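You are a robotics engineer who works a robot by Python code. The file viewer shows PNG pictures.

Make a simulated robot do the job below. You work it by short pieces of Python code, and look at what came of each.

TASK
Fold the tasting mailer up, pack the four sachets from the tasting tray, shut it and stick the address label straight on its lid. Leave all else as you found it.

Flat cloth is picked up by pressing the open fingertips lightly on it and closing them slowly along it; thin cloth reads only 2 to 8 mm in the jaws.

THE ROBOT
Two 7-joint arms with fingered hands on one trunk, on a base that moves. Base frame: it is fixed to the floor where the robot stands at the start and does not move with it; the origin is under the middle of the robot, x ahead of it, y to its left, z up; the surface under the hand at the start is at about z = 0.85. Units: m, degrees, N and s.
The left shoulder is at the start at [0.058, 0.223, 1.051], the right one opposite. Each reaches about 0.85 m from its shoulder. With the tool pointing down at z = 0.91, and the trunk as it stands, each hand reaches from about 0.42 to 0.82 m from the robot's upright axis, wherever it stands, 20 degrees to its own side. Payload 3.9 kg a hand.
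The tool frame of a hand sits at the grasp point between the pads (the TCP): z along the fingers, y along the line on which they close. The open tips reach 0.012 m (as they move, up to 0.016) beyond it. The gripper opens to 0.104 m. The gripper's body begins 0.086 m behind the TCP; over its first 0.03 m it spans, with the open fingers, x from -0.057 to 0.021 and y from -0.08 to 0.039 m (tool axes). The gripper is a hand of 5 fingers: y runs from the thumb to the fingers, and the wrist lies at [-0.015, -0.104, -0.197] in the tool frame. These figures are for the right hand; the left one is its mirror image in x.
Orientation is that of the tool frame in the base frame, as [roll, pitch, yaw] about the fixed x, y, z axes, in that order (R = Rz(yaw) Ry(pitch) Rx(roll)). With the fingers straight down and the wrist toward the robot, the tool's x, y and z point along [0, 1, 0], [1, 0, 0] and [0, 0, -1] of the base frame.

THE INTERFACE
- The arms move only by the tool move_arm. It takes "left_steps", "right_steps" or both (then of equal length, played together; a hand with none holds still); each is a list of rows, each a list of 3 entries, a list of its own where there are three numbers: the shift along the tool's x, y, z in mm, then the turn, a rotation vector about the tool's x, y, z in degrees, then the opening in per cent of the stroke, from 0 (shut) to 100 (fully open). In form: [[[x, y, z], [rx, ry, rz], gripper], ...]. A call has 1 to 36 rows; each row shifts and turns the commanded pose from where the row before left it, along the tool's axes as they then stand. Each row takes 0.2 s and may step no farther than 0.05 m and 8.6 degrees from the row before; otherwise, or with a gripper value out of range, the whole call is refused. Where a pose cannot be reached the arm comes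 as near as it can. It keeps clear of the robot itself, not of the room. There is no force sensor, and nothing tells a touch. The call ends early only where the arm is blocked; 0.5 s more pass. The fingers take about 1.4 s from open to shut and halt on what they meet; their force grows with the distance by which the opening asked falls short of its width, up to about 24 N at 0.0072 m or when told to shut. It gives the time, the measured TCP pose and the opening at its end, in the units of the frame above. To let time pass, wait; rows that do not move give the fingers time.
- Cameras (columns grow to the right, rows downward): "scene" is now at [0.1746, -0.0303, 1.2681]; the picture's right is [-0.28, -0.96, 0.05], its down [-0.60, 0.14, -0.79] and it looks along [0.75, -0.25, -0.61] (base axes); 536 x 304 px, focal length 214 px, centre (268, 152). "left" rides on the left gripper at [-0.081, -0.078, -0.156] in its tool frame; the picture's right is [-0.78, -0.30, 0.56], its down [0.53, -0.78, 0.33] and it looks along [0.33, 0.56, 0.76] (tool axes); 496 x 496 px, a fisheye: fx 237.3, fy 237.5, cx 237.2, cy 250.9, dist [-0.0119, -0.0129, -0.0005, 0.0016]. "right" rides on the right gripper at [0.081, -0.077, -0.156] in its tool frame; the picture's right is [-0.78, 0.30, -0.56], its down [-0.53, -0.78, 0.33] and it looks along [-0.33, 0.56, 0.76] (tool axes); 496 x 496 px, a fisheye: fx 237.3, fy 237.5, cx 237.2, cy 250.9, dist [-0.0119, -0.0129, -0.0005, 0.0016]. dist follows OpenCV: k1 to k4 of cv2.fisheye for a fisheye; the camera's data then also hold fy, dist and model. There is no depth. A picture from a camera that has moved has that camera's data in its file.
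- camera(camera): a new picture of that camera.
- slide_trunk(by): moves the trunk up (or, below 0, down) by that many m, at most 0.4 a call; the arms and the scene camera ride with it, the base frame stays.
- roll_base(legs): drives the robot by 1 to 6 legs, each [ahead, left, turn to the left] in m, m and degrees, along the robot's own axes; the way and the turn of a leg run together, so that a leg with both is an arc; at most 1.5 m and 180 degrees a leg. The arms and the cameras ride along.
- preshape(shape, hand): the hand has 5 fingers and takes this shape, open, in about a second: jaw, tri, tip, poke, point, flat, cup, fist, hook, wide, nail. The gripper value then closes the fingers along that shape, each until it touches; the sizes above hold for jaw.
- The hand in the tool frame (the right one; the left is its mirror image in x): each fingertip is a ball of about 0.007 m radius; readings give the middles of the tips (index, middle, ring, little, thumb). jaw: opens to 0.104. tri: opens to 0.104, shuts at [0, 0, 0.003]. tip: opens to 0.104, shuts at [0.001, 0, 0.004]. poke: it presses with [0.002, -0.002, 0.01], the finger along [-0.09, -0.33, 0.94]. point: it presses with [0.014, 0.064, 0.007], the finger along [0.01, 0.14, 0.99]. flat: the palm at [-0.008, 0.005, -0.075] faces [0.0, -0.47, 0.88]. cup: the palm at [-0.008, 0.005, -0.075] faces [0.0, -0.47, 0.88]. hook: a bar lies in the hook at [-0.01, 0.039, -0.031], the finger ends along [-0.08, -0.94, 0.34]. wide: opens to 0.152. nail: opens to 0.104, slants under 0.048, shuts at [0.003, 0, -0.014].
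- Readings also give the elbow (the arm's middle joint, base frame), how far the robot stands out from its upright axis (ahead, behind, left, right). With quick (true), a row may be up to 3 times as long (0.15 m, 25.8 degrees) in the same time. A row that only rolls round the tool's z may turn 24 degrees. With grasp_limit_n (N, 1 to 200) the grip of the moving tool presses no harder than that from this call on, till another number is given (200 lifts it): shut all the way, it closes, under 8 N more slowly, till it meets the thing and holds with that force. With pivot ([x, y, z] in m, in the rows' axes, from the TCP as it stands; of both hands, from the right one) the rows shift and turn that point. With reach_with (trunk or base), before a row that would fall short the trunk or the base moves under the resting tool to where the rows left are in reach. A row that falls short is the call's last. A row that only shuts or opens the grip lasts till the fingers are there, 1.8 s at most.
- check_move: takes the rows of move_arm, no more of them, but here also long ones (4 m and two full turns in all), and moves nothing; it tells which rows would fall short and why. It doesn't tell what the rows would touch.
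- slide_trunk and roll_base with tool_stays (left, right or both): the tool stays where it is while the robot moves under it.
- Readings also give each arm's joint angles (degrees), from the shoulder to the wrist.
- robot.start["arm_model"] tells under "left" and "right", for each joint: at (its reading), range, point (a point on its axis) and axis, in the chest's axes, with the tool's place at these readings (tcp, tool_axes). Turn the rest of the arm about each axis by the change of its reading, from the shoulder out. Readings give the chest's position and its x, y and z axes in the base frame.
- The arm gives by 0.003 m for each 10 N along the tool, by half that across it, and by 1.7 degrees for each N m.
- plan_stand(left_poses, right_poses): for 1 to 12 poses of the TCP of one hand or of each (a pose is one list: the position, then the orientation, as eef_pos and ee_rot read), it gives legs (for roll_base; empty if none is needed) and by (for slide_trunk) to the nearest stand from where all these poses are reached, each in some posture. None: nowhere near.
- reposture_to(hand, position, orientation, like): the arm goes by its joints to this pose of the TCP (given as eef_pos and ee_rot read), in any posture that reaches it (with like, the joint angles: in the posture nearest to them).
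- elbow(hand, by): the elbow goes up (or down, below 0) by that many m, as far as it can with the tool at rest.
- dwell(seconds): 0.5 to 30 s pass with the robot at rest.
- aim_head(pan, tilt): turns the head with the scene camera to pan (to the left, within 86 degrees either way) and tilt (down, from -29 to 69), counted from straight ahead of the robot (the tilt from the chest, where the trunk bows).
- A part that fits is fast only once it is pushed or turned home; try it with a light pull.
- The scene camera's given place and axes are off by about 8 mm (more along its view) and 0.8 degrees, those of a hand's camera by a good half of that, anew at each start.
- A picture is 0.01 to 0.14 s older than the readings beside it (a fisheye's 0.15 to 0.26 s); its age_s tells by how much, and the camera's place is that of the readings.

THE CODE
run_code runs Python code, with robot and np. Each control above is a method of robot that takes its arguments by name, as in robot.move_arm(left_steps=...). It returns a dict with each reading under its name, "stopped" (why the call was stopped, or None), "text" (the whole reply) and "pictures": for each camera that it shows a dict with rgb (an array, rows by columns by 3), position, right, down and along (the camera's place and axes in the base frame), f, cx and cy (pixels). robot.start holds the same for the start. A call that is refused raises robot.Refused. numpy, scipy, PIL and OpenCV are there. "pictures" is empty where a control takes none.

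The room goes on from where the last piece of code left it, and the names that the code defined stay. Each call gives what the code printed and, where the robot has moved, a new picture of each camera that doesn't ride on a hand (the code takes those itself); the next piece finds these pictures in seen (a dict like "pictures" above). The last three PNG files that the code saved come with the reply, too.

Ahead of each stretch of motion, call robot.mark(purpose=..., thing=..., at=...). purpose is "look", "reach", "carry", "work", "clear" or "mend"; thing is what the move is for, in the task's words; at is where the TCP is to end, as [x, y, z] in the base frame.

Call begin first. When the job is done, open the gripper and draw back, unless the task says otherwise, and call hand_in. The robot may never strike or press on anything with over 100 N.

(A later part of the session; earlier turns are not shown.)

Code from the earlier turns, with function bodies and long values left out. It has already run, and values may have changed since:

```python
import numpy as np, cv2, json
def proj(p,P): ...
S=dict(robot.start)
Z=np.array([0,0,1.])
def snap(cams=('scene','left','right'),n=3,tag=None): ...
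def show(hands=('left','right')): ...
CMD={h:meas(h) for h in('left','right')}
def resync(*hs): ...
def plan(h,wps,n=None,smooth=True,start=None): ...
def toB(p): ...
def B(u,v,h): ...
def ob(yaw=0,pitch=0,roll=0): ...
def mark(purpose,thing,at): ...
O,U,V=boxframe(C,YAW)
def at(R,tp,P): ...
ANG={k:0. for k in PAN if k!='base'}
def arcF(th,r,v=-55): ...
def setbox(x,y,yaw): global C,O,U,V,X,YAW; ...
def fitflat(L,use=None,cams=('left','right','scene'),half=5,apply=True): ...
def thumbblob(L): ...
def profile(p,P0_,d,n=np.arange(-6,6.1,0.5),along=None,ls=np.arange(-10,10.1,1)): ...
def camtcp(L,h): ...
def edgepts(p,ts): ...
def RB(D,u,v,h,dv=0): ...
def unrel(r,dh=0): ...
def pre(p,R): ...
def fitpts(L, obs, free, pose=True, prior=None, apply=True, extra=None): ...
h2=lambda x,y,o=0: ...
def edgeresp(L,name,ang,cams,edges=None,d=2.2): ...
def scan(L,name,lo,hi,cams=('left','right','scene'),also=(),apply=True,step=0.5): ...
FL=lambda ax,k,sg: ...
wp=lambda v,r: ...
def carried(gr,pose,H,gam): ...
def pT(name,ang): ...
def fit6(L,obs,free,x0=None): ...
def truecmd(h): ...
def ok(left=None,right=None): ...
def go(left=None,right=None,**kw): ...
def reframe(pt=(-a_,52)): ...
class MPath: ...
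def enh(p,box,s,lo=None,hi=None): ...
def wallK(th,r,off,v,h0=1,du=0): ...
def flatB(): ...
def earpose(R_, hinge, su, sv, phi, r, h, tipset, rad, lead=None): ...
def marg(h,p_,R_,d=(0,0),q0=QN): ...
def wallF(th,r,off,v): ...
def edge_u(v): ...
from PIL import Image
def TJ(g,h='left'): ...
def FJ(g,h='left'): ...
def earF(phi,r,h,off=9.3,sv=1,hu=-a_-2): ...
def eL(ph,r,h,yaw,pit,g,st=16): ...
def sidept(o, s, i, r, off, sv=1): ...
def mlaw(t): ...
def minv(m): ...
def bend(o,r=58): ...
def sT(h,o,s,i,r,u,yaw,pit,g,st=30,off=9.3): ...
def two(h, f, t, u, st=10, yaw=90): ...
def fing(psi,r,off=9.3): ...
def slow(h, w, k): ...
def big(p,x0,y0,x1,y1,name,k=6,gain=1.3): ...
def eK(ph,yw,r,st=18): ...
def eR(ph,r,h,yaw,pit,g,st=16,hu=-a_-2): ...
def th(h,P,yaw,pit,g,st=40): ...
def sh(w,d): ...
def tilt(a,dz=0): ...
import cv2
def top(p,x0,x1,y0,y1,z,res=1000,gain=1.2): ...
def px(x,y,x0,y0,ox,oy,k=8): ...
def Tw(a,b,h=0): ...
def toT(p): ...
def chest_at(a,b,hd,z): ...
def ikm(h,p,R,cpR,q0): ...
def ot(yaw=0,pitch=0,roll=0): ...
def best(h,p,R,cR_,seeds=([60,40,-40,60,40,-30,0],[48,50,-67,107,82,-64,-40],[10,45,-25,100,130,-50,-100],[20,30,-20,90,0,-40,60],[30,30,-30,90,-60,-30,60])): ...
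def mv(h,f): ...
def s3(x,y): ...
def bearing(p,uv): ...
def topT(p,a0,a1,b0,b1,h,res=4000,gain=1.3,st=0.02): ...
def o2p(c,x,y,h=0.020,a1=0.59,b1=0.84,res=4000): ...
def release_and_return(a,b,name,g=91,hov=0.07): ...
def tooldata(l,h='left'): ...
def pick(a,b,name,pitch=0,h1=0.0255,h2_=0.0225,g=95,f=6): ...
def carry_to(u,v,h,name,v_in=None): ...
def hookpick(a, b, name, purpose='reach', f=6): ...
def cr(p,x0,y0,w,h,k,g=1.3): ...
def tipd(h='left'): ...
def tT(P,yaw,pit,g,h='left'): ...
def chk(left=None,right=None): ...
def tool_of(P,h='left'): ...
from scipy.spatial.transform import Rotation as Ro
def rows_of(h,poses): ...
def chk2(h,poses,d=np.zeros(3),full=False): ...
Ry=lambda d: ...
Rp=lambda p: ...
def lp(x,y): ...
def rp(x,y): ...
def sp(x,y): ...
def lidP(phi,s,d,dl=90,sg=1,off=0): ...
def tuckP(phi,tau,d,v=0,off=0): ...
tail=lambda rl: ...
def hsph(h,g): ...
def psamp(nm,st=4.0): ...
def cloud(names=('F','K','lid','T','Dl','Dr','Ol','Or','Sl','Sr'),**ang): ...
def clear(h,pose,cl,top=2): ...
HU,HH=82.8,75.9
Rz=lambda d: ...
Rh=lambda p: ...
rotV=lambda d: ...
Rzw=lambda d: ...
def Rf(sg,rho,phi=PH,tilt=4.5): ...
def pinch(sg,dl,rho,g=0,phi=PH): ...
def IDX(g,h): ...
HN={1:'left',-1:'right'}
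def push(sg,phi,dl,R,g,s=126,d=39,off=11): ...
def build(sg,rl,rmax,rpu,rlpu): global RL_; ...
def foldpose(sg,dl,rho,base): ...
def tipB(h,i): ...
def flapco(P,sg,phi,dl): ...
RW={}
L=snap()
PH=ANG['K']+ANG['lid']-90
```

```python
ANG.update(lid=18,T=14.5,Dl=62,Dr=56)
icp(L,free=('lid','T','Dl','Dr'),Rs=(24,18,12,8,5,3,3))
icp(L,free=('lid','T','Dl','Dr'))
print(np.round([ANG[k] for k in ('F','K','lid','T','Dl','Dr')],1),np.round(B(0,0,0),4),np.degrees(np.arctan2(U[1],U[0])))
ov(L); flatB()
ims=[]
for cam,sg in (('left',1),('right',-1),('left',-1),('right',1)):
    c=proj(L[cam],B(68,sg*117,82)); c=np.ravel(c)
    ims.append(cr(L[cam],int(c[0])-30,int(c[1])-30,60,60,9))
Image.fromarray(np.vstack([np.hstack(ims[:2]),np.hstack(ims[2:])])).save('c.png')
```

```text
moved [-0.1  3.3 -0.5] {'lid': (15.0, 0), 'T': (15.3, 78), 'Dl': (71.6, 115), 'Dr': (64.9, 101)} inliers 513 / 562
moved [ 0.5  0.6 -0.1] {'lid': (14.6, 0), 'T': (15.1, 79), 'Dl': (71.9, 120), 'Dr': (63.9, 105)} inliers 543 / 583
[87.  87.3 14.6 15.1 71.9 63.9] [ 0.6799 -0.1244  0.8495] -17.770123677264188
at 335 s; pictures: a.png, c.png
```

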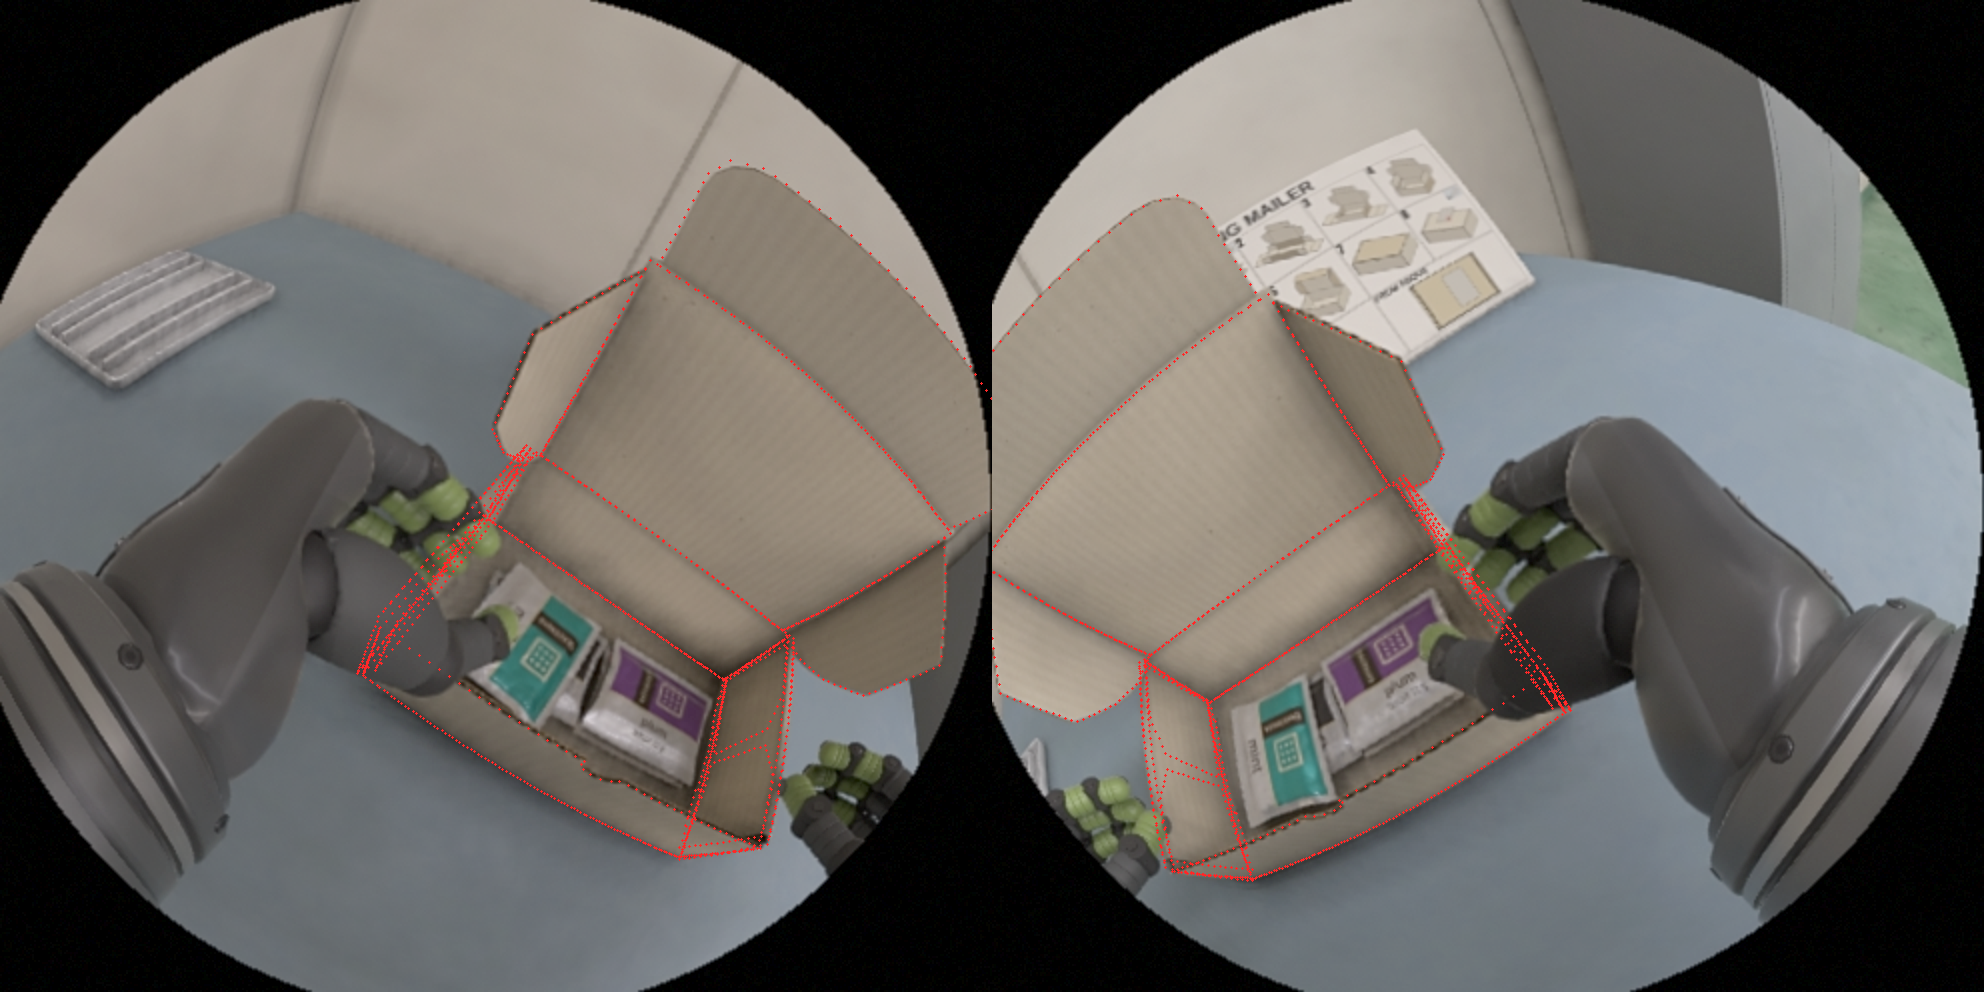

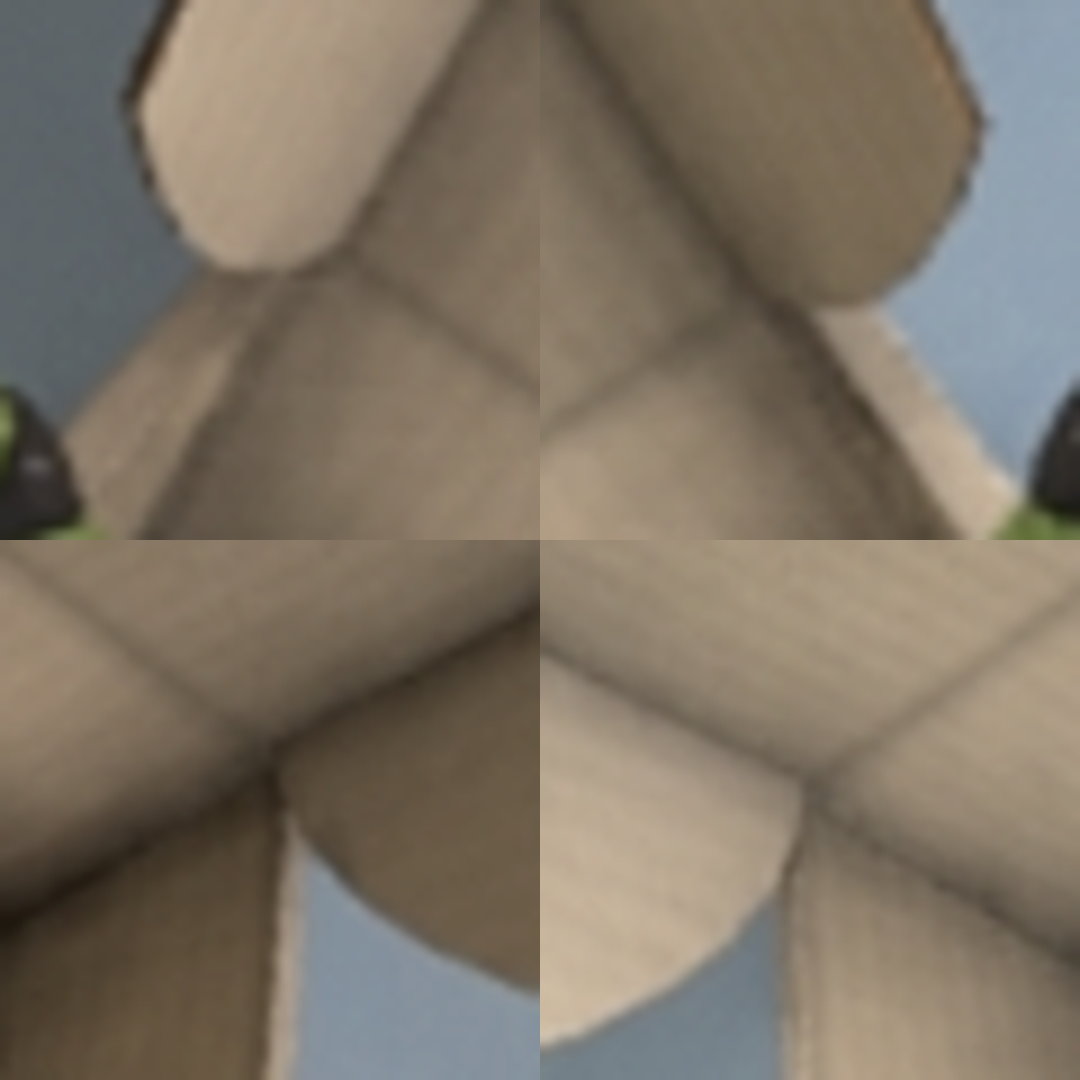

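```python
resync(); show()
PH=ANG['K']+ANG['lid']-90; DL0={1:72,-1:64}
def Rq(sg,rho,rl,tilt): return rotV(tilt)@ob(sg*rho,0,-sg*rl)
SP,DP=124,38
def seq2(sg,rho0,rho1,rl,t0,t1,fend=53,du=0):
    dl=DL0[sg]; R0=Rq(sg,rho0,rl,t0)
    w=[(B(-60,sg*125,165),Rq(sg,(48+rho0)/2,(56+rl)/2,t0/2),26),(B(*lidP(PH,SP+14,DP+42,dl-3,sg)),R0,26),(B(*lidP(PH,SP,DP,dl,sg)),R0,18),(B(*lidP(PH,SP,DP,96,sg)),Rq(sg,rho1,rl,t0),0)]
    k=[2,3,3,3]
    for f in np.linspace(PH,fend,5)[1:]:
        t=(f-PH)/(fend-PH)
        w.append((B(*(lidP(f,SP,DP,96,sg)+np.array([du*t,0,0]))),Rq(sg,rho1,rl,t0+(t1-t0)*t),0)); k.append(2)
    return w,k
for rho0,rho1,rl,t0,t1,du in [(64,70,56,8,8,0),(62,62,56,8,8,0),(64,70,50,0,0,0),(64,70,56,8,8,35),(64,70,56,8,8,70),(60,60,50,0,0,0)]:
    out=[]
    for sg in (1,-1):
        h=HN[sg]; w,k=seq2(sg,rho0,rho1,rl,t0,t1,du=du); rows=slow(h,w,k)
        out.append(chk2(h,rows)[:130])
    x=w[-1]; x=(x[0]-du*U/1000,x[1],x[2])
    print(rho0,rho1,rl,t0,t1,du,out,clear(h,x,cloud(('F','lid','T','Sl','Sr','Ol','Or'),lid=55.7),3))
```

```text
t 335.3 stopped: None base [0.2267, -0.0069, -15.1] chest [0.1979, 0.0026, 1.2535]
  left [0.6522, -0.0128, 0.9633] [179.8, 55.7, 120.1] w 0.0224 jaw q [20.0, 41.4, -59.8, 132.6, -20.1, -76.8, 136.8]
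  right [0.5945, -0.2137, 0.9656] [179.6, -56.2, 24.9] w 0.0221 jaw q [-6.7, 15.6, -30.6, 132.9, 151.6, 67.3, -73.6]
64 70 56 8 8 0 ['every row is in reach', 'every row is in reach'] [(-0.2, 'Sr', 'lit_d'), (0.3, 'Or', 'lit_d'), (13.7, 'F', 'lit_d')]
62 62 56 8 8 0 ['every row is in reach', 'every row is in reach'] [(2.5, 'Sr', 'lit_d'), (2.6, 'Or', 'lit_d'), (17.8, 'F', 'lit_d')]
64 70 50 0 0 0 ['every row is in reach', 'every row is in reach'] [(2.7, 'T', 'th_p'), (7.5, 'Sr', 'lit_d'), (8.2, 'Or', 'lit_d')]
64 70 56 8 8 35 ['every row is in reach', 'every row is in reach'] [(-0.2, 'Sr', 'lit_d'), (0.3, 'Or', 'lit_d'), (13.7, 'F', 'lit_d')]
64 70 56 8 8 70 ['every row is in reach', 'every row is in reach'] [(-0.2, 'Sr', 'lit_d'), (0.3, 'Or', 'lit_d'), (13.7, 'F', 'lit_d')]
60 60 50 0 0 0 ['every row is in reach', 'every row is in reach'] [(5.7, 'T', 'th_p'), (9.3, 'Sr', 'ring_d'), (10.2, 'Or', 'lit_d')]
at 335 s; pictures: scene
```

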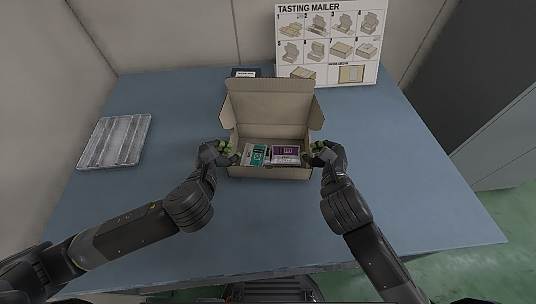

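```python
SP,DP=123,39
def seq3(sg):
    dl=DL0[sg]; R0=Rq(sg,dl-6,50,12); R1=Rq(sg,73,55,3)
    w=[(B(-45,sg*128,160),Rq(sg,56,53,6),26),(B(*lidP(PH,SP+8,DP+40,dl-2,sg)),R0,26),(B(*lidP(PH,SP,DP,dl,sg)),R0,18),(B(*lidP(PH,SP,DP,dl,sg)),R0,0),(B(*lidP(PH,SP,DP,96,sg)),R1,0)]
    k=[2,2,3,1,4]
    for f in np.linspace(PH,53,5)[1:]:
        w.append((B(*lidP(f,SP,DP,96,sg)),R1,0)); k.append(2)
    return slow(HN[sg],w,k)
RW={HN[sg]:seq3(sg) for sg in (1,-1)}
print(len(RW['left']),chk(RW['left'],RW['right']))
cl=cloud()
for a_,b_ in zip(RW['left'][:7],RW['right'][:7]): print(np.round(toB(a_[0])),clear('left',a_,cl,1),clear('right',b_,cl,1))
cl=cloud(('F','lid','T','Sl','Sr','Ol','Or'),lid=55.7)
print(clear('left',RW['left'][-1],cl,3),clear('right',RW['right'][-1],cl,3))
for h in ('left','right'):
    x=RW[h][-1]; print(np.round(toB(x[0]+x[1]@np.array([0.015 if h=='left' else -0.015,-0.104,-0.197]))),np.round(toB(x[0]+x[1]@np.array([-0.081 if h=='left' else 0.081,-0.077,-0.156]))))
```

```text
20 OK
[-53. 113. 137.] [(27.6, 'Sl', 'ring_d')] [(31.5, 'Dr', 'idx_d')]
[-45. 128. 160.] [(19.2, 'Dl', 'idx_d')] [(21.7, 'Dr', 'idx_d')]
[-31. 134. 174.] [(9.8, 'Dl', 'idx_d')] [(6.7, 'Dr', 'idx_d')]
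[-17. 139. 189.] [(13.3, 'Dl', 'idx_d')] [(13.3, 'Dr', 'idx_d')]
[ -4. 134. 189.] [(10.4, 'Dl', 'th_d')] [(10.4, 'Dr', 'th_d')]
[  8. 129. 189.] [(8.2, 'Dl', 'idx_d')] [(8.2, 'Dr', 'idx_d')]
[ 21. 124. 189.] [(6.1, 'Dl', 'idx_d')] [(6.0, 'Dr', 'idx_d')]
[(0.8, 'Sl', 'lit_d'), (1.6, 'Ol', 'lit_d'), (11.1, 'F', 'lit_d')] [(0.8, 'Sr', 'lit_d'), (1.6, 'Or', 'lit_d'), (11.1, 'F', 'lit_d')]
[-237.   58.  209.] [-147.   58.  269.]
[-237.  -58.  209.] [-147.  -58.  269.]
at 335 s; pictures: scene
```

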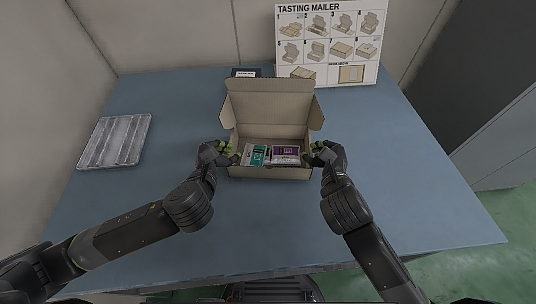

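```python
mark('mend','mailer dust flaps',RW['left'][11][0])
r=go(left=RW['left'][:8],right=RW['right'][:8])
r=go(left=RW['left'][8:12],right=RW['right'][8:12])
L=snap()
ANG.update(Dl=96,Dr=91)
icp(L,free=('lid','Dl','Dr'),Rs=(16,10,6,3,3))
print(np.round([ANG[k] for k in ('F','K','lid','T','Dl','Dr')],1),np.round(B(0,0,0),4),np.degrees(np.arctan2(U[1],U[0])))
ov(L); flatB()
PH=ANG['K']+ANG['lid']-90
for sg in (1,-1):
    h=HN[sg]; print(np.round(np.array(S[h+'_fingertips'])*1000,1).tolist())
    for i in (0,1,2,4): print(h,i,np.round(tipB(h,i),1),np.round(flapco(tipB(h,i),sg,PH,ANG['Dl' if sg>0 else 'Dr']),1))
Image.fromarray(cv2.resize(L['scene']['rgb'][50:210,180:360],None,fx=5,fy=5,interpolation=cv2.INTER_CUBIC)).save('s.png')
```

```text
left: t=339.6 box [ 18.8 124.  189.1] err(uvz) [-2.3 -0.1  0.5] rot [-0.1 -0.  -0.2] w 0.0 q [31, 29, -55, 125, -25, -94, 134]
right: t=339.6 box [  22.2 -128.6  187.2] err(uvz) [-0.8  0.5 -1.8] rot [-0.   0.3  0.3] w 0.0001 q [11, 13, -33, 127, 146, 79, -71]
left: t=341.3 box [ 19.  110.5 189.1] err(uvz) [-0.4  2.6  0.9] rot [-0.1  0.   0.5] w 0.0 q [33, 20, -54, 122, -26, -104, 133]
right: t=341.3 box [  18.7 -110.6  188.2] err(uvz) [-0.7 -2.7 -0. ] rot [-0.2 -0.1 -0.4] w 0.0001 q [17, 2, -39, 120, 133, 96, -64]
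moved [-6.4 -3.5  1.3] {'lid': (13.3, 0), 'Dl': (91.8, 21), 'Dr': (99.2, 20)} inliers 233 / 290
[87.  87.3 13.3 15.1 91.8 99.2] [ 0.6727 -0.1257  0.8495] -16.519428721035116
[[-5.5, 8.5, 3.9], [12.1, 5.0, 3.5], [27.0, 2.2, -1.8], [43.0, 2.4, -11.8], [-0.9, -6.2, 2.0]]
left 0 [ 36.4 119.6 191.8] [122.4  24.1   8.4]
left 1 [ 26.1 119.4 177.1] [109.8  36.9   8.5]
left 2 [ 13.5 120.6 167.2] [102.5  51.1  10.2]
left 4 [ 28.1 106.9 188.7] [120.9  33.3  -4.1]
[[4.6, 7.0, 4.4], [-11.3, 5.3, 3.7], [-28.3, 0.2, -0.7], [-43.1, 3.1, -11.4], [0.3, -6.9, 2.4]]
right 0 [  30.5 -112.7  189.9] [121.6  30.    5.6]
right 1 [  21.4 -113.7  176.8] [110.4  41.    8.4]
right 2 [   7.8 -112.4  164.6] [100.9  56.6   9.6]
right 4 [  23.  -100.4  187. ] [120.2  39.8  -5.3]
at 341 s; pictures: scene, a.png, s.png
```

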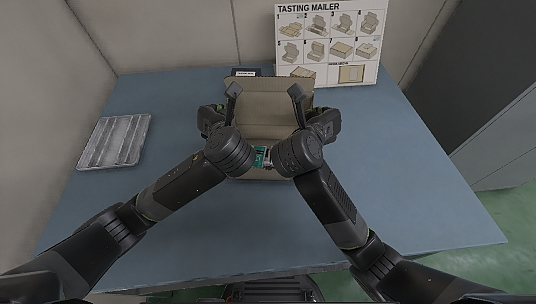

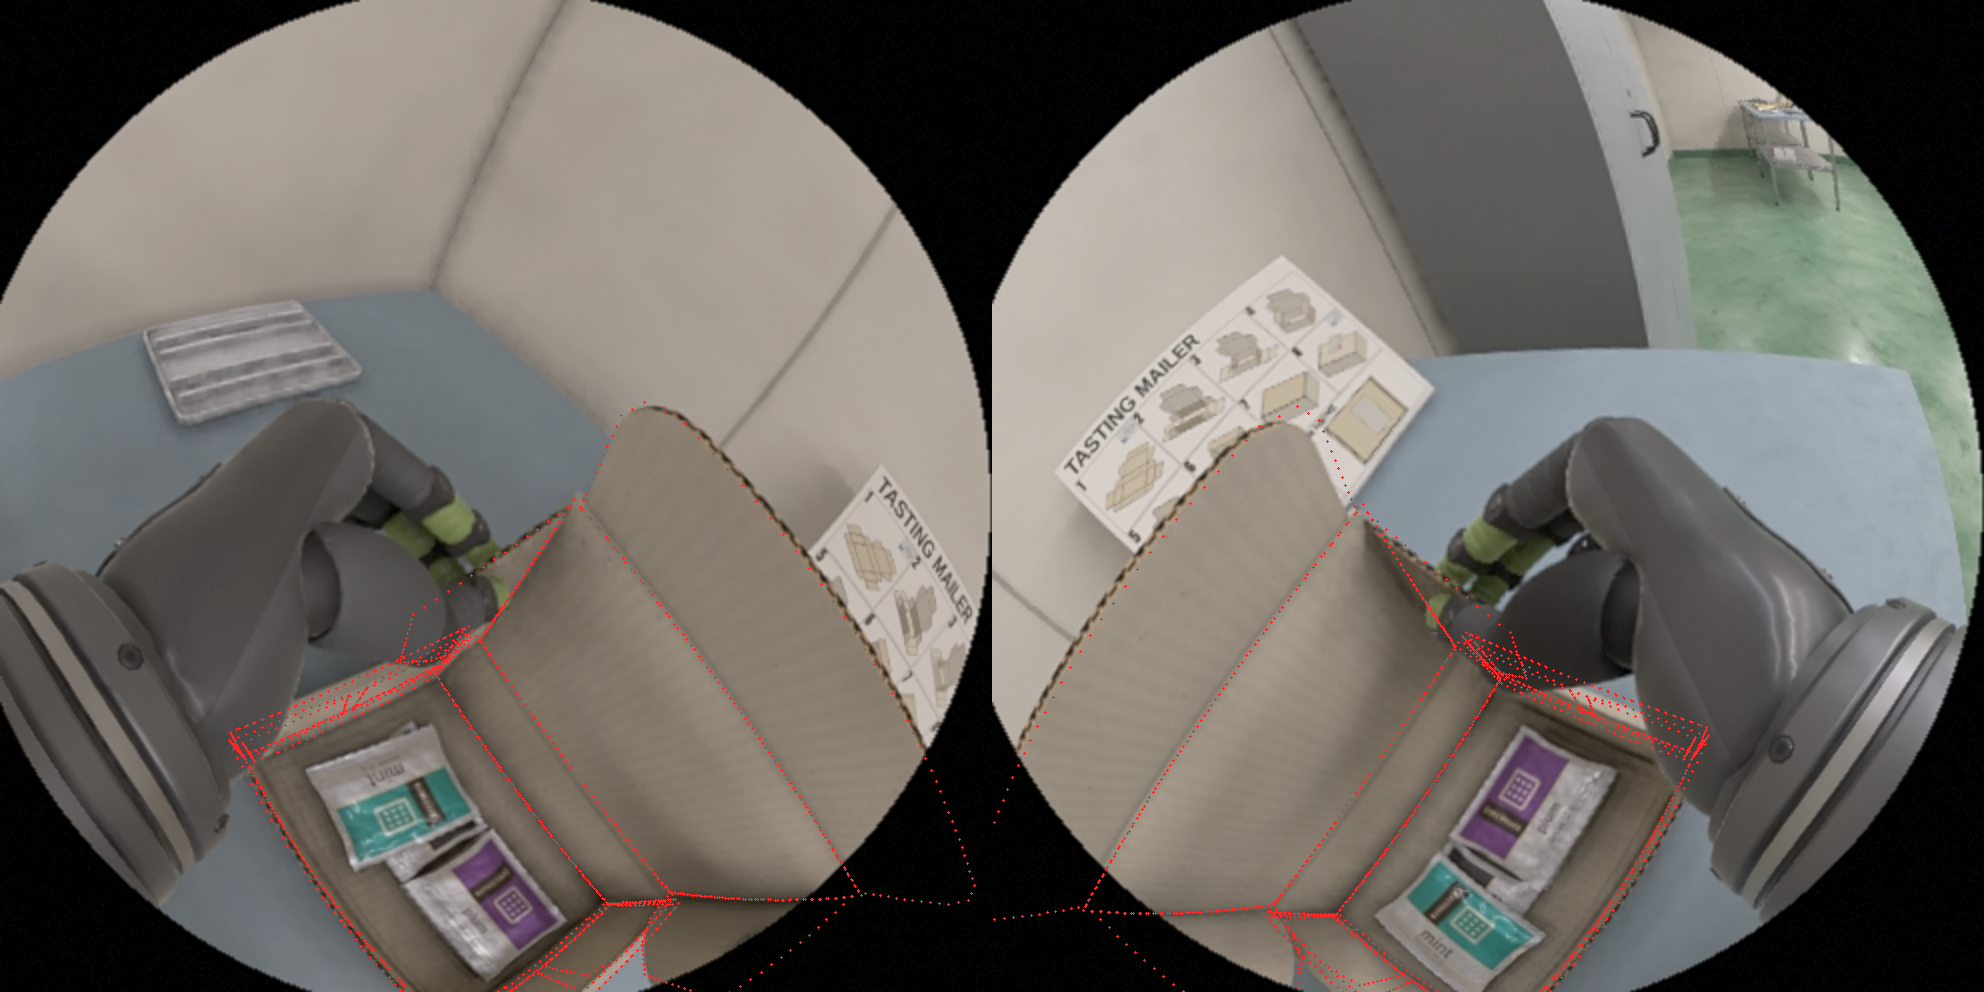

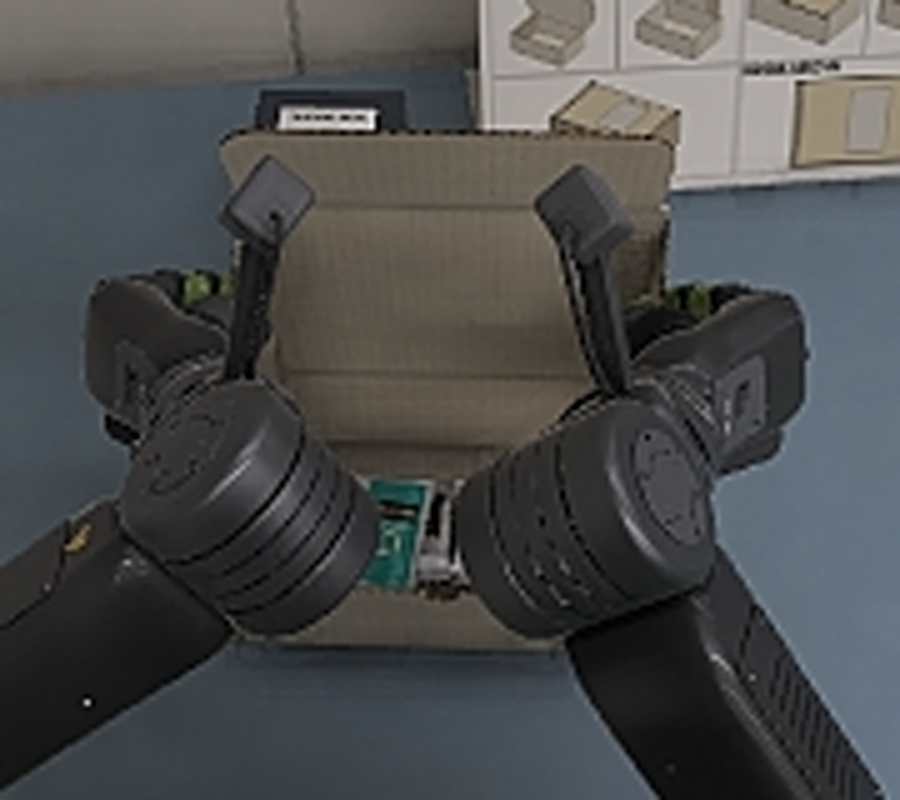

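```python
PH=10.6
RW={}
for sg in (1,-1):
    h=HN[sg]; p0,R0=CMD[h][:2]; q=0.5*(tipB(h,4)+0.6*tipB(h,0)+0.4*tipB(h,1)); rel=np.array([q[0]-HU,q[2]-HH]); rows=[]
    for i,f in enumerate([13,17,22,27,32,37,42,46,50,53]):
        e=np.radians(f-PH); c_,s_=np.cos(e),np.sin(e)
        n_=np.array([c_*rel[0]-s_*rel[1],s_*rel[0]+c_*rel[1]])-rel
        dv=(-2.5 if sg>0 else -0.8)*min(1,(i+1)/4)
        rows.append((p0+(n_[0]*U+n_[1]*Z+dv*V)/1000,R0,0))
    RW[h]=rows
    print(h,np.round(toB(rows[-1][0])),clear(h,rows[-1],cloud(('F','lid','T','Sl','Sr','Ol','Or'),lid=55.7),3))
print(chk(RW['left'],RW['right']))
```

```text
left [-33. 108. 124.] [(5.5, 'Sl', 'lit_d'), (6.3, 'Ol', 'lit_d'), (9.2, 'T', 'th_p')]
right [ -35. -106.  120.] [(2.0, 'Sr', 'lit_d'), (3.1, 'Or', 'lit_d'), (12.2, 'T', 'th_p')]
OK
at 341 s; pictures: scene
```

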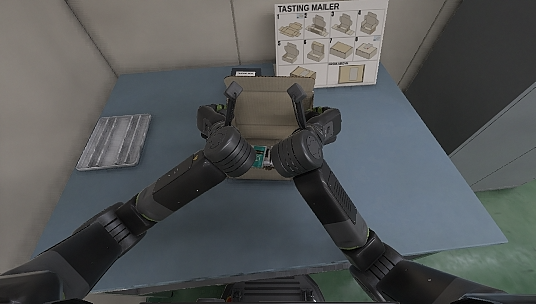

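```python
mark('work','mailer lid',RW['left'][-1][0])
r=go(left=RW['left'],right=RW['right'])
L=snap()
ANG.update(lid=54,Dl=91,Dr=96)
icp(L,free=('lid','T'),Rs=(20,14,8,5,3,3))
print(np.round([ANG[k] for k in ('F','K','lid','T','Dl','Dr')],1),np.round(B(0,0,0),4),np.degrees(np.arctan2(U[1],U[0])))
ov(L); flatB()
PH=ANG['K']+ANG['lid']-90
for sg in (1,-1):
    h=HN[sg]; print(np.round(np.array(S[h+'_fingertips'])*1000,1).tolist())
    for i in (0,4): print(h,i,np.round(tipB(h,i),1),np.round(flapco(tipB(h,i),sg,PH,ANG['Dl' if sg>0 else 'Dr']),1))
Image.fromarray(cv2.resize(L['scene']['rgb'][70:230,180:360],None,fx=5,fy=5,interpolation=cv2.INTER_CUBIC)).save('s.png')
Image.fromarray(np.hstack([cv2.resize(L[c]['rgb'],None,fx=2,fy=2,interpolation=cv2.INTER_CUBIC) for c in ('left','right')])).save('b.png')
```

```text
left: t=343.8 box [-36.5 111.9 123.8] err(uvz) [-3.4  3.5  0.2] rot [-0.5 -0.5  0.7] w 0.0 q [17, 21, -57, 125, -39, -100, 138]
right: t=343.8 box [ -38.1 -107.9  124.5] err(uvz) [-2.7 -2.1  4. ] rot [-0.1 -0.8 -0.4] w 0.0001 q [4, 8, -45, 123, 126, 92, -53]
moved [-2.3  2.3 -1.5] {'lid': (54.5, 0), 'T': (11.9, 72)} inliers 169 / 211
[87.  87.3 54.5 11.9 91.  96. ] [ 0.6712 -0.1229  0.8495] -18.00737420288692
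[[-6.8, 8.5, 3.9], [10.1, 5.2, 4.2], [26.9, -0.1, -0.6], [43.0, 2.4, -11.8], [0.1, -5.7, 2.6]]
left 0 [-28.1 114.9 127.6] [119.2  27.8   3.4]
left 4 [-36.6 102.6 122.3] [122.5  37.4  -8.7]
[[3.6, 7.2, 4.1], [-9.4, 4.1, 4.0], [-26.7, -0.8, 0.2], [-43.1, 3.1, -11.4], [-0.4, -6.7, 2.7]]
right 0 [ -25.7 -116.3  125.6] [116.   27.4   7.2]
right 4 [ -32.9 -104.   122.6] [119.8  35.4  -4.3]
at 344 s; pictures: scene, a.png, s.png, b.png
```

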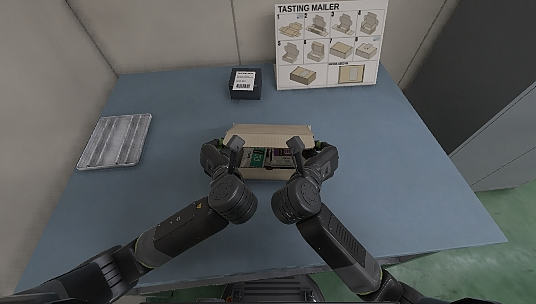

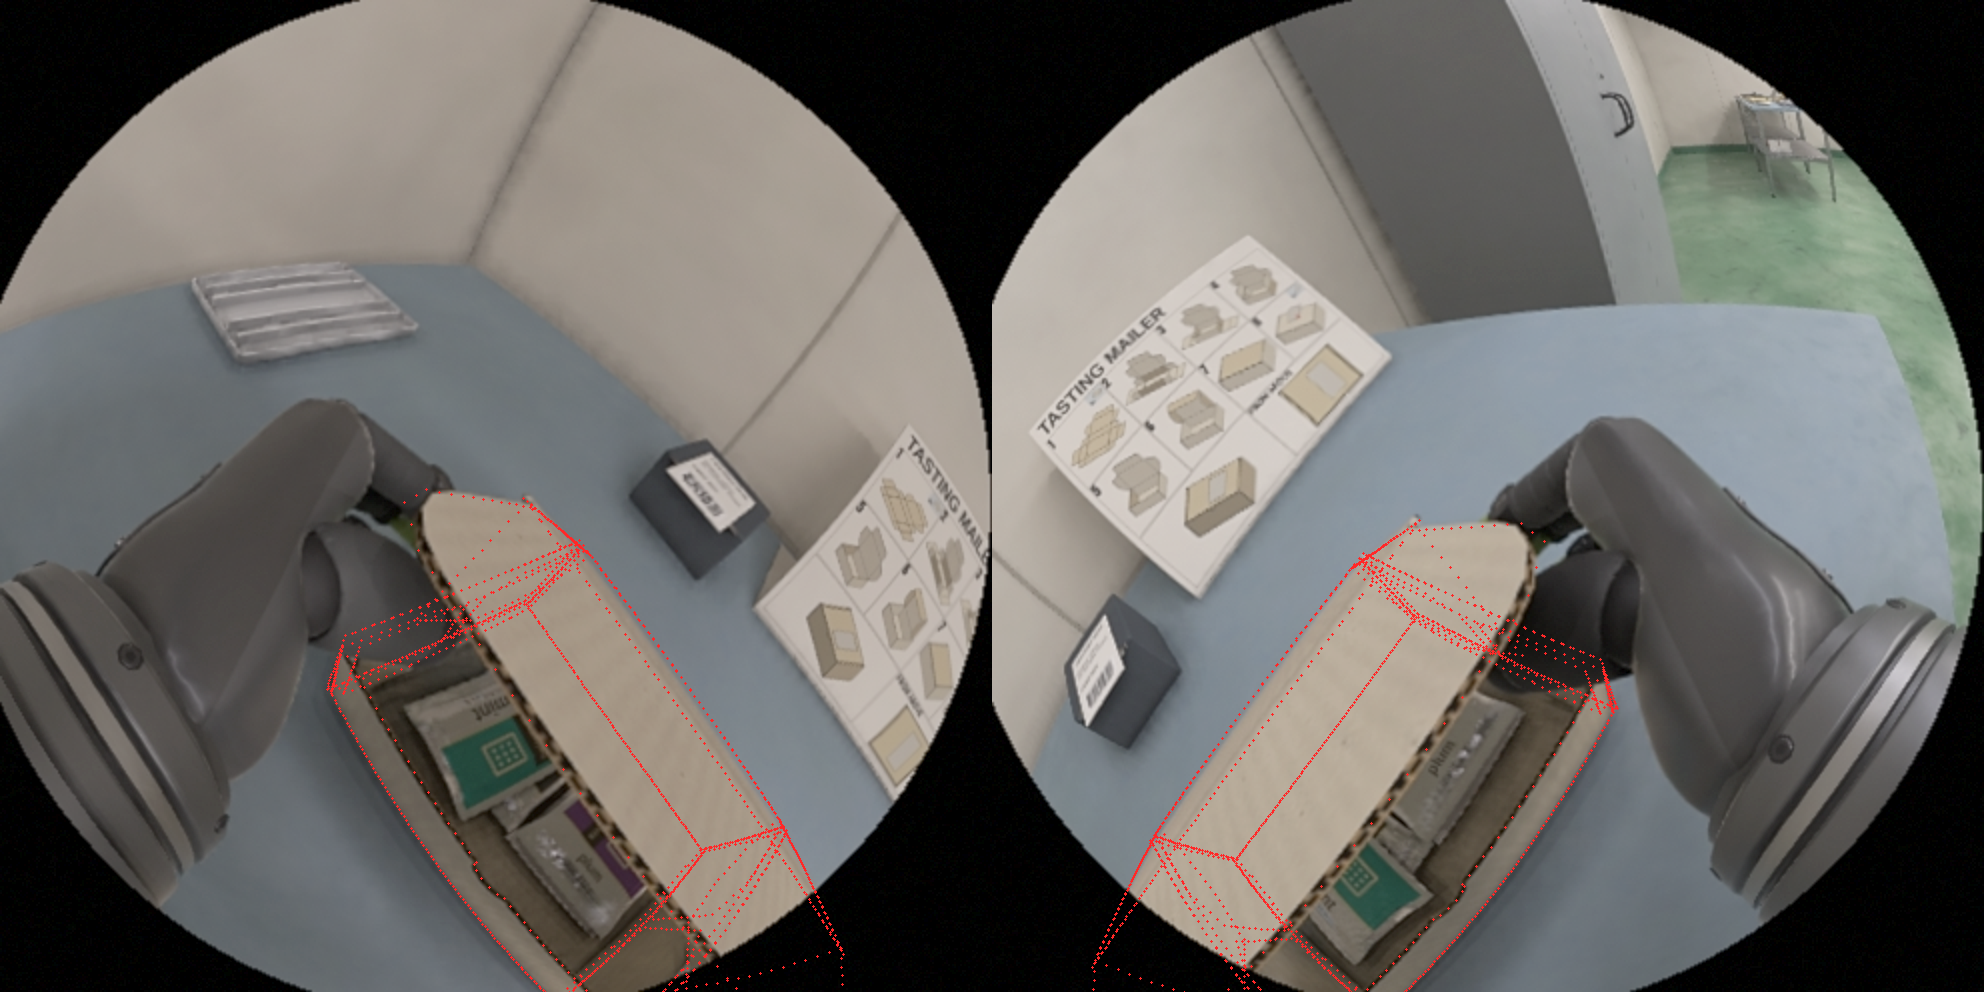

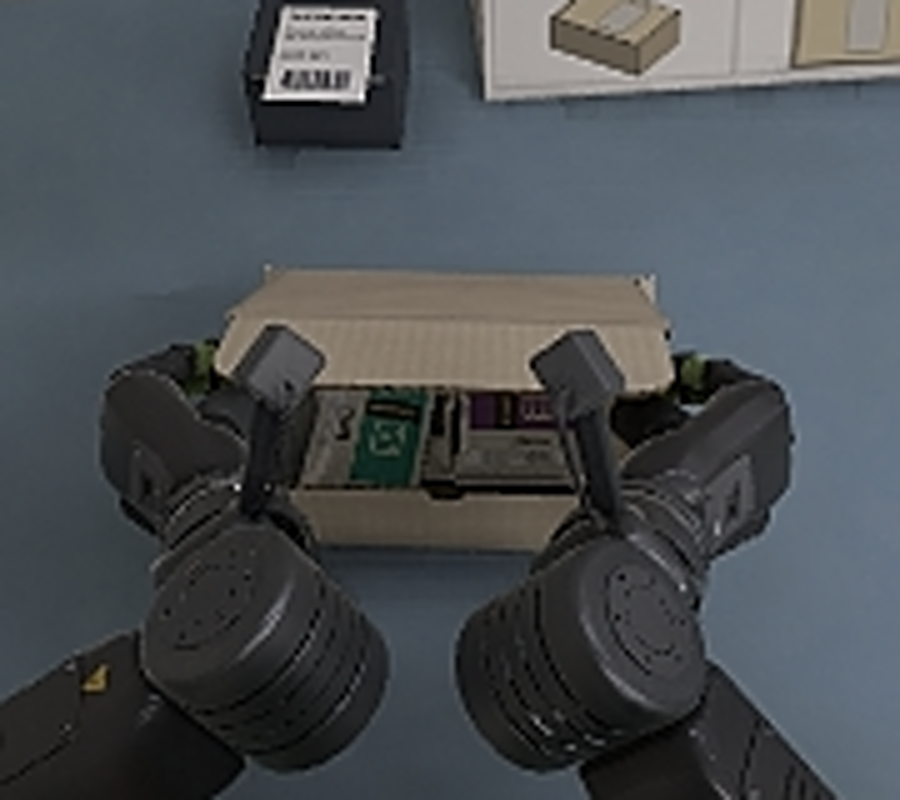

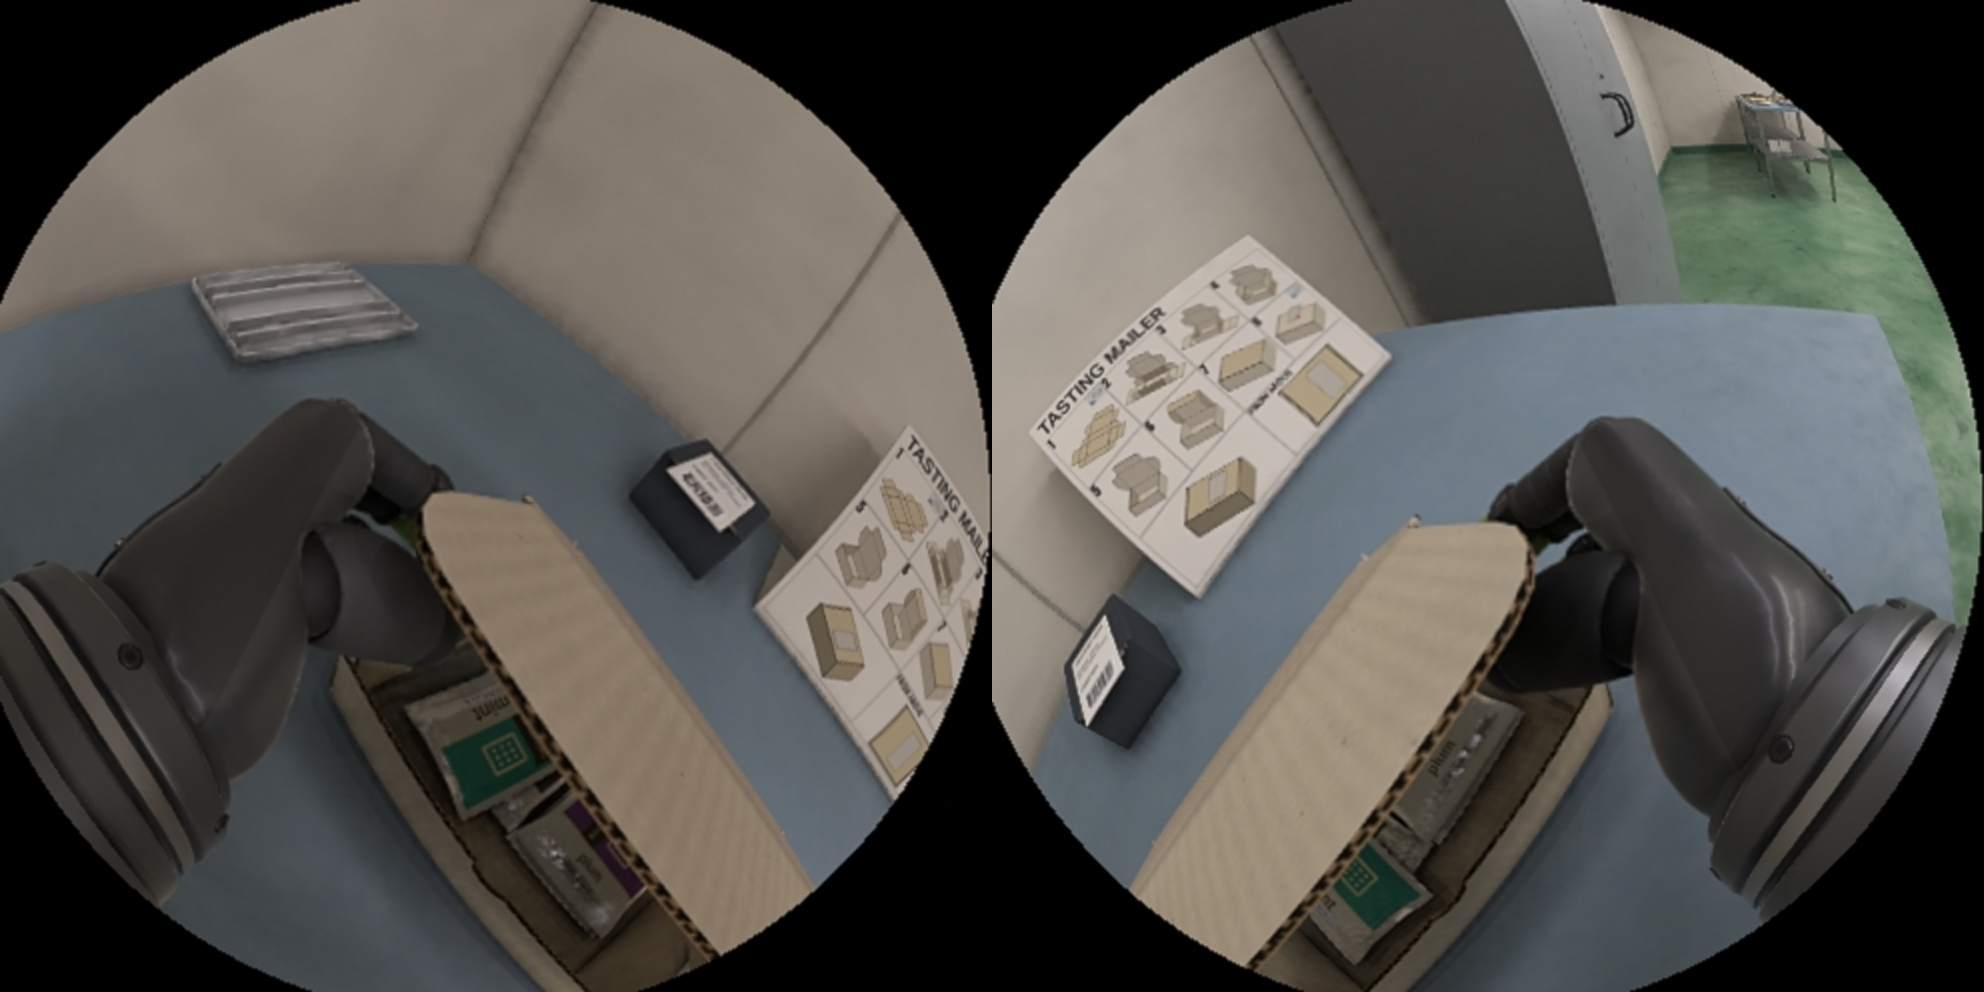

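```python
resync()
ANG.update(T=13,Dl=88,Dr=88)
Rzt=lambda d: Ro.from_euler('z',d,degrees=True).as_matrix()
def straddle(phi,tau,sf=105,d=48,v=0,yaw=0,offT=10,offF=9.5):
    f=np.radians(phi)
    Fp=np.array([HU-sf*np.sin(f)+offF*np.cos(f),v,HH+sf*np.cos(f)+offF*np.sin(f)])
    Tp=tuckP(phi,tau,d,v,offT); dd=Fp-Tp; D=np.linalg.norm(dd)
    pit=np.degrees(np.arctan2(dd[2],dd[0])); g=(D-15.5)/1.04; R=ob(yaw,pit,0)
    return (at(R,TJ(g,'right'),B(*Tp)),R,g)
pL0,RL0=CMD['left'][:2]; pR0,RR0=CMD['right'][:2]
outL=[(pL0+0.003*Z,RL0,16),(pL0-0.036*U+0.008*Z,RL0,18),(B(-75,175,145),ob(40,0,-58),18)]
outR=[(pR0+0.003*Z,RR0,16),(pR0-0.036*U+0.008*Z,RR0,18),(B(-75,-175,145),ob(-40,0,58),18)]
for nm,mid in [('a',[(B(20,215,130),ob(-10,10,-50),40),(B(110,150,85),ob(-65,25,-10),65)]),('b',[(B(20,215,130),ob(-10,30,-30),40),(B(110,150,85),ob(-65,25,0),65)]),('c',[(B(20,215,130),ob(0,0,-20),40),(B(110,150,85),ob(-60,10,0),65)])]:
  for yaw,pit in [(-88,25),(-88,15),(-80,25)]:
    w=outL+mid+[(B(115,35,52),ob(yaw,pit,0),70),(B(97,35,52),ob(yaw,pit,0),70)]
    rows=plan('left',w,n=None)
    print(nm,yaw,pit,len(rows),chk2('left',rows)[:150],clear('left',w[-1],cloud(('K','lid','T','Dl','Sl','Ol'),lid=36),3))
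bend=[(B(*tuckP(45,13,95)),ob(5,60,0),30),(B(*tuckP(45,13,55)),ob(5,60,0),0),(B(*tuckP(35,80,55)),ob(5,95,0),0),(B(*tuckP(35,50,95)),ob(5,75,0),30),(B(-60,0,260),ob(0,20,0),80),straddle(35,50),straddle(52,52),straddle(55,104),straddle(70,104),(B(-60,0,95),ob(0,10,0),80)]
for nm,mid in [('direct',[(B(-130,-90,215),ob(-10,40,25),30)]),('flip1',[(B(-90,-200,190),ob(0,10,62),30),(B(-120,-110,230),ob(15,40,25),30)]),('flip2',[(B(-90,-200,190),ob(-5,-10,55),30),(B(-120,-110,230),ob(20,20,15),30)]),('flip3',[(B(-90,-200,190),ob(10,0,50),30),(B(-120,-110,230),ob(30,35,10),30)]),('flip4',[(B(-90,-200,190),ob(-10,0,30),30),(B(-120,-110,230),ob(10,20,0),30)])]:
    rows=plan('right',outR+mid+bend[:1])
    print(nm,len(rows),chk2('right',rows+bend[1:])[:200])
print([round(x[2]) for x in bend])
```

```text
a -88 25 24 every row is in reach [(-6.1, 'lid', 'th_m'), (-5.9, 'K', 'th_m'), (-3.4, 'Dl', 'th_m')]
a -88 15 25 every row is in reach [(-3.7, 'lid', 'th_m'), (-3.6, 'K', 'th_m'), (5.5, 'Dl', 'th_m')]
a -80 25 26 every row is in reach [(-12.9, 'lid', 'th_m'), (-12.1, 'K', 'th_m'), (-9.1, 'Dl', 'th_p')]
b -88 25 24 every row is in reach [(-6.1, 'lid', 'th_m'), (-5.9, 'K', 'th_m'), (-3.4, 'Dl', 'th_m')]
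b -88 15 25 every row is in reach [(-3.7, 'lid', 'th_m'), (-3.6, 'K', 'th_m'), (5.5, 'Dl', 'th_m')]
b -80 25 26 every row is in reach [(-12.9, 'lid', 'th_m'), (-12.1, 'K', 'th_m'), (-9.1, 'Dl', 'th_p')]
c -88 25 27 every row is in reach [(-6.1, 'lid', 'th_m'), (-5.9, 'K', 'th_m'), (-3.4, 'Dl', 'th_m')]
c -88 15 26 every row is in reach [(-3.7, 'lid', 'th_m'), (-3.6, 'K', 'th_m'), (5.5, 'Dl', 'th_m')]
c -80 25 26 every row is in reach [(-12.9, 'lid', 'th_m'), (-12.1, 'K', 'th_m'), (-9.1, 'Dl', 'th_p')]
direct 17 right hand would fall short: row 8, 9, 10, 11, 12, 13, 14, 15, 16, 17, 22, 23, 24, 25, 26 (row 8: joint 4, 5 at its end (1 is at the shoulder); short by 0.014 m and 6.0 d
flip1 21 right hand would fall short: row 13, 14, 15, 16, 17, 18, 19, 20, 21, 22, 23, 26, 27, 28, 29, 30 (row 13: joint 4, 5 at its end (1 is at the shoulder); short by 0.004 m an
flip2 25 right hand would fall short: row 10, 11, 12, 13, 14, 15, 16, 17, 18, 19, 20, 21, 22, 23, 24, 25, 26, 27, 28, 29, 30, 31, 32, 33, 34 (row 10: joint 3, 5 at its end (1 is a
flip3 25 right hand would fall short: row 11, 12, 13, 14, 15, 16, 17, 18, 19, 20, 21, 22, 23, 24, 25, 26, 27, 28, 29, 30, 31, 32, 33, 34 (row 11: joint 3, 5 at its end (1 is at th
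flip4 22 right hand would fall short: row 8, 9, 10, 11, 12, 13, 14, 15, 16, 17, 18, 19, 20, 21, 22, 23, 24, 27, 28, 29, 30, 31 (row 8: joint 3, 4, 5 at its end (1 is at the should
[30, 0, 0, 30, 80, 78, 78, 58, 58, 80]
at 344 s; pictures: scene
```

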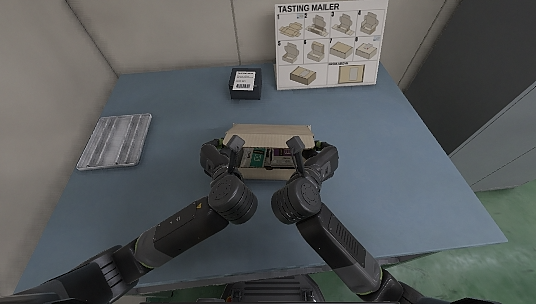

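```python
cRn=(np.array(S['chest position']),np.array(S['chest axes']).T)
for i,x in enumerate(bend):
    print(i,np.round(toB(x[0])),best('right',x[0],x[1],cRn))
print()
for P,R in [(B(-75,-175,145),ob(-40,0,58)),(B(-40,-220,170),ob(-15,0,62)),(B(-40,-220,170),ob(0,0,70)),(B(-40,-220,170),ob(0,20,70)),(B(0,-230,190),ob(0,20,70))]:
    print(best('right',P,R,cRn))
```

```text
0 [-107.    0.  236.] 11(j4) el[-0.14,0.00,0.08] [0, 7, -61, 133, -74, -63, 52]
1 [-73.   0. 215.] 16(j4) el[-0.14,0.00,0.08] [1, 7, -56, 128, -72, -59, 56]
2 [-56.   0. 180.] 39(j2) el[-0.08,-0.05,0.09] [14, 16, -68, 96, -117, -74, 110]
3 [-101.    0.  211.] 23(j4) el[-0.19,-0.00,0.08] [-8, 9, -54, 121, -104, -49, 83]
4 [-60.  -0. 260.] 16(j6) el[0.15,-0.07,0.50] [107, 14, -103, 128, 47, -99, 117]
5 [-10.  -0. 194.] 29(j6) el[0.16,-0.07,0.42] [94, 15, -93, 83, 88, -86, 71]
6 [-40.   0. 161.] 28(j6) el[0.15,-0.09,0.39] [88, 19, -93, 106, 63, -87, 91]
7 [-35.   0. 137.] 19(j2) el[-0.03,0.05,0.10] [19, -4, -43, 119, -27, -96, 36]
8 [-46.   0. 104.] 26(j4) el[-0.08,0.01,0.08] [10, 4, -53, 118, -43, -79, 50]
9 [-60.  -0.  95.] 19(j6) el[-0.05,0.04,0.09] [15, -3, -44, 118, -25, -96, 39]

1(j4) el[-0.24,-0.08,0.11] [-19, 21, -8, 143, -2, -57, 90]
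17(j4) el[-0.20,-0.25,0.23] [-14, 57, -1, 127, 57, -28, 70]
31(j4) el[-0.18,-0.23,0.21] [-8, 53, -1, 113, 106, -37, 22]
19(j4) el[-0.23,-0.22,0.20] [-20, 51, 0, 125, 54, -14, 66]
24(j4) el[-0.19,-0.23,0.21] [-10, 53, -3, 120, 61, -17, 64]
at 344 s; pictures: none, as the robot has not moved
```

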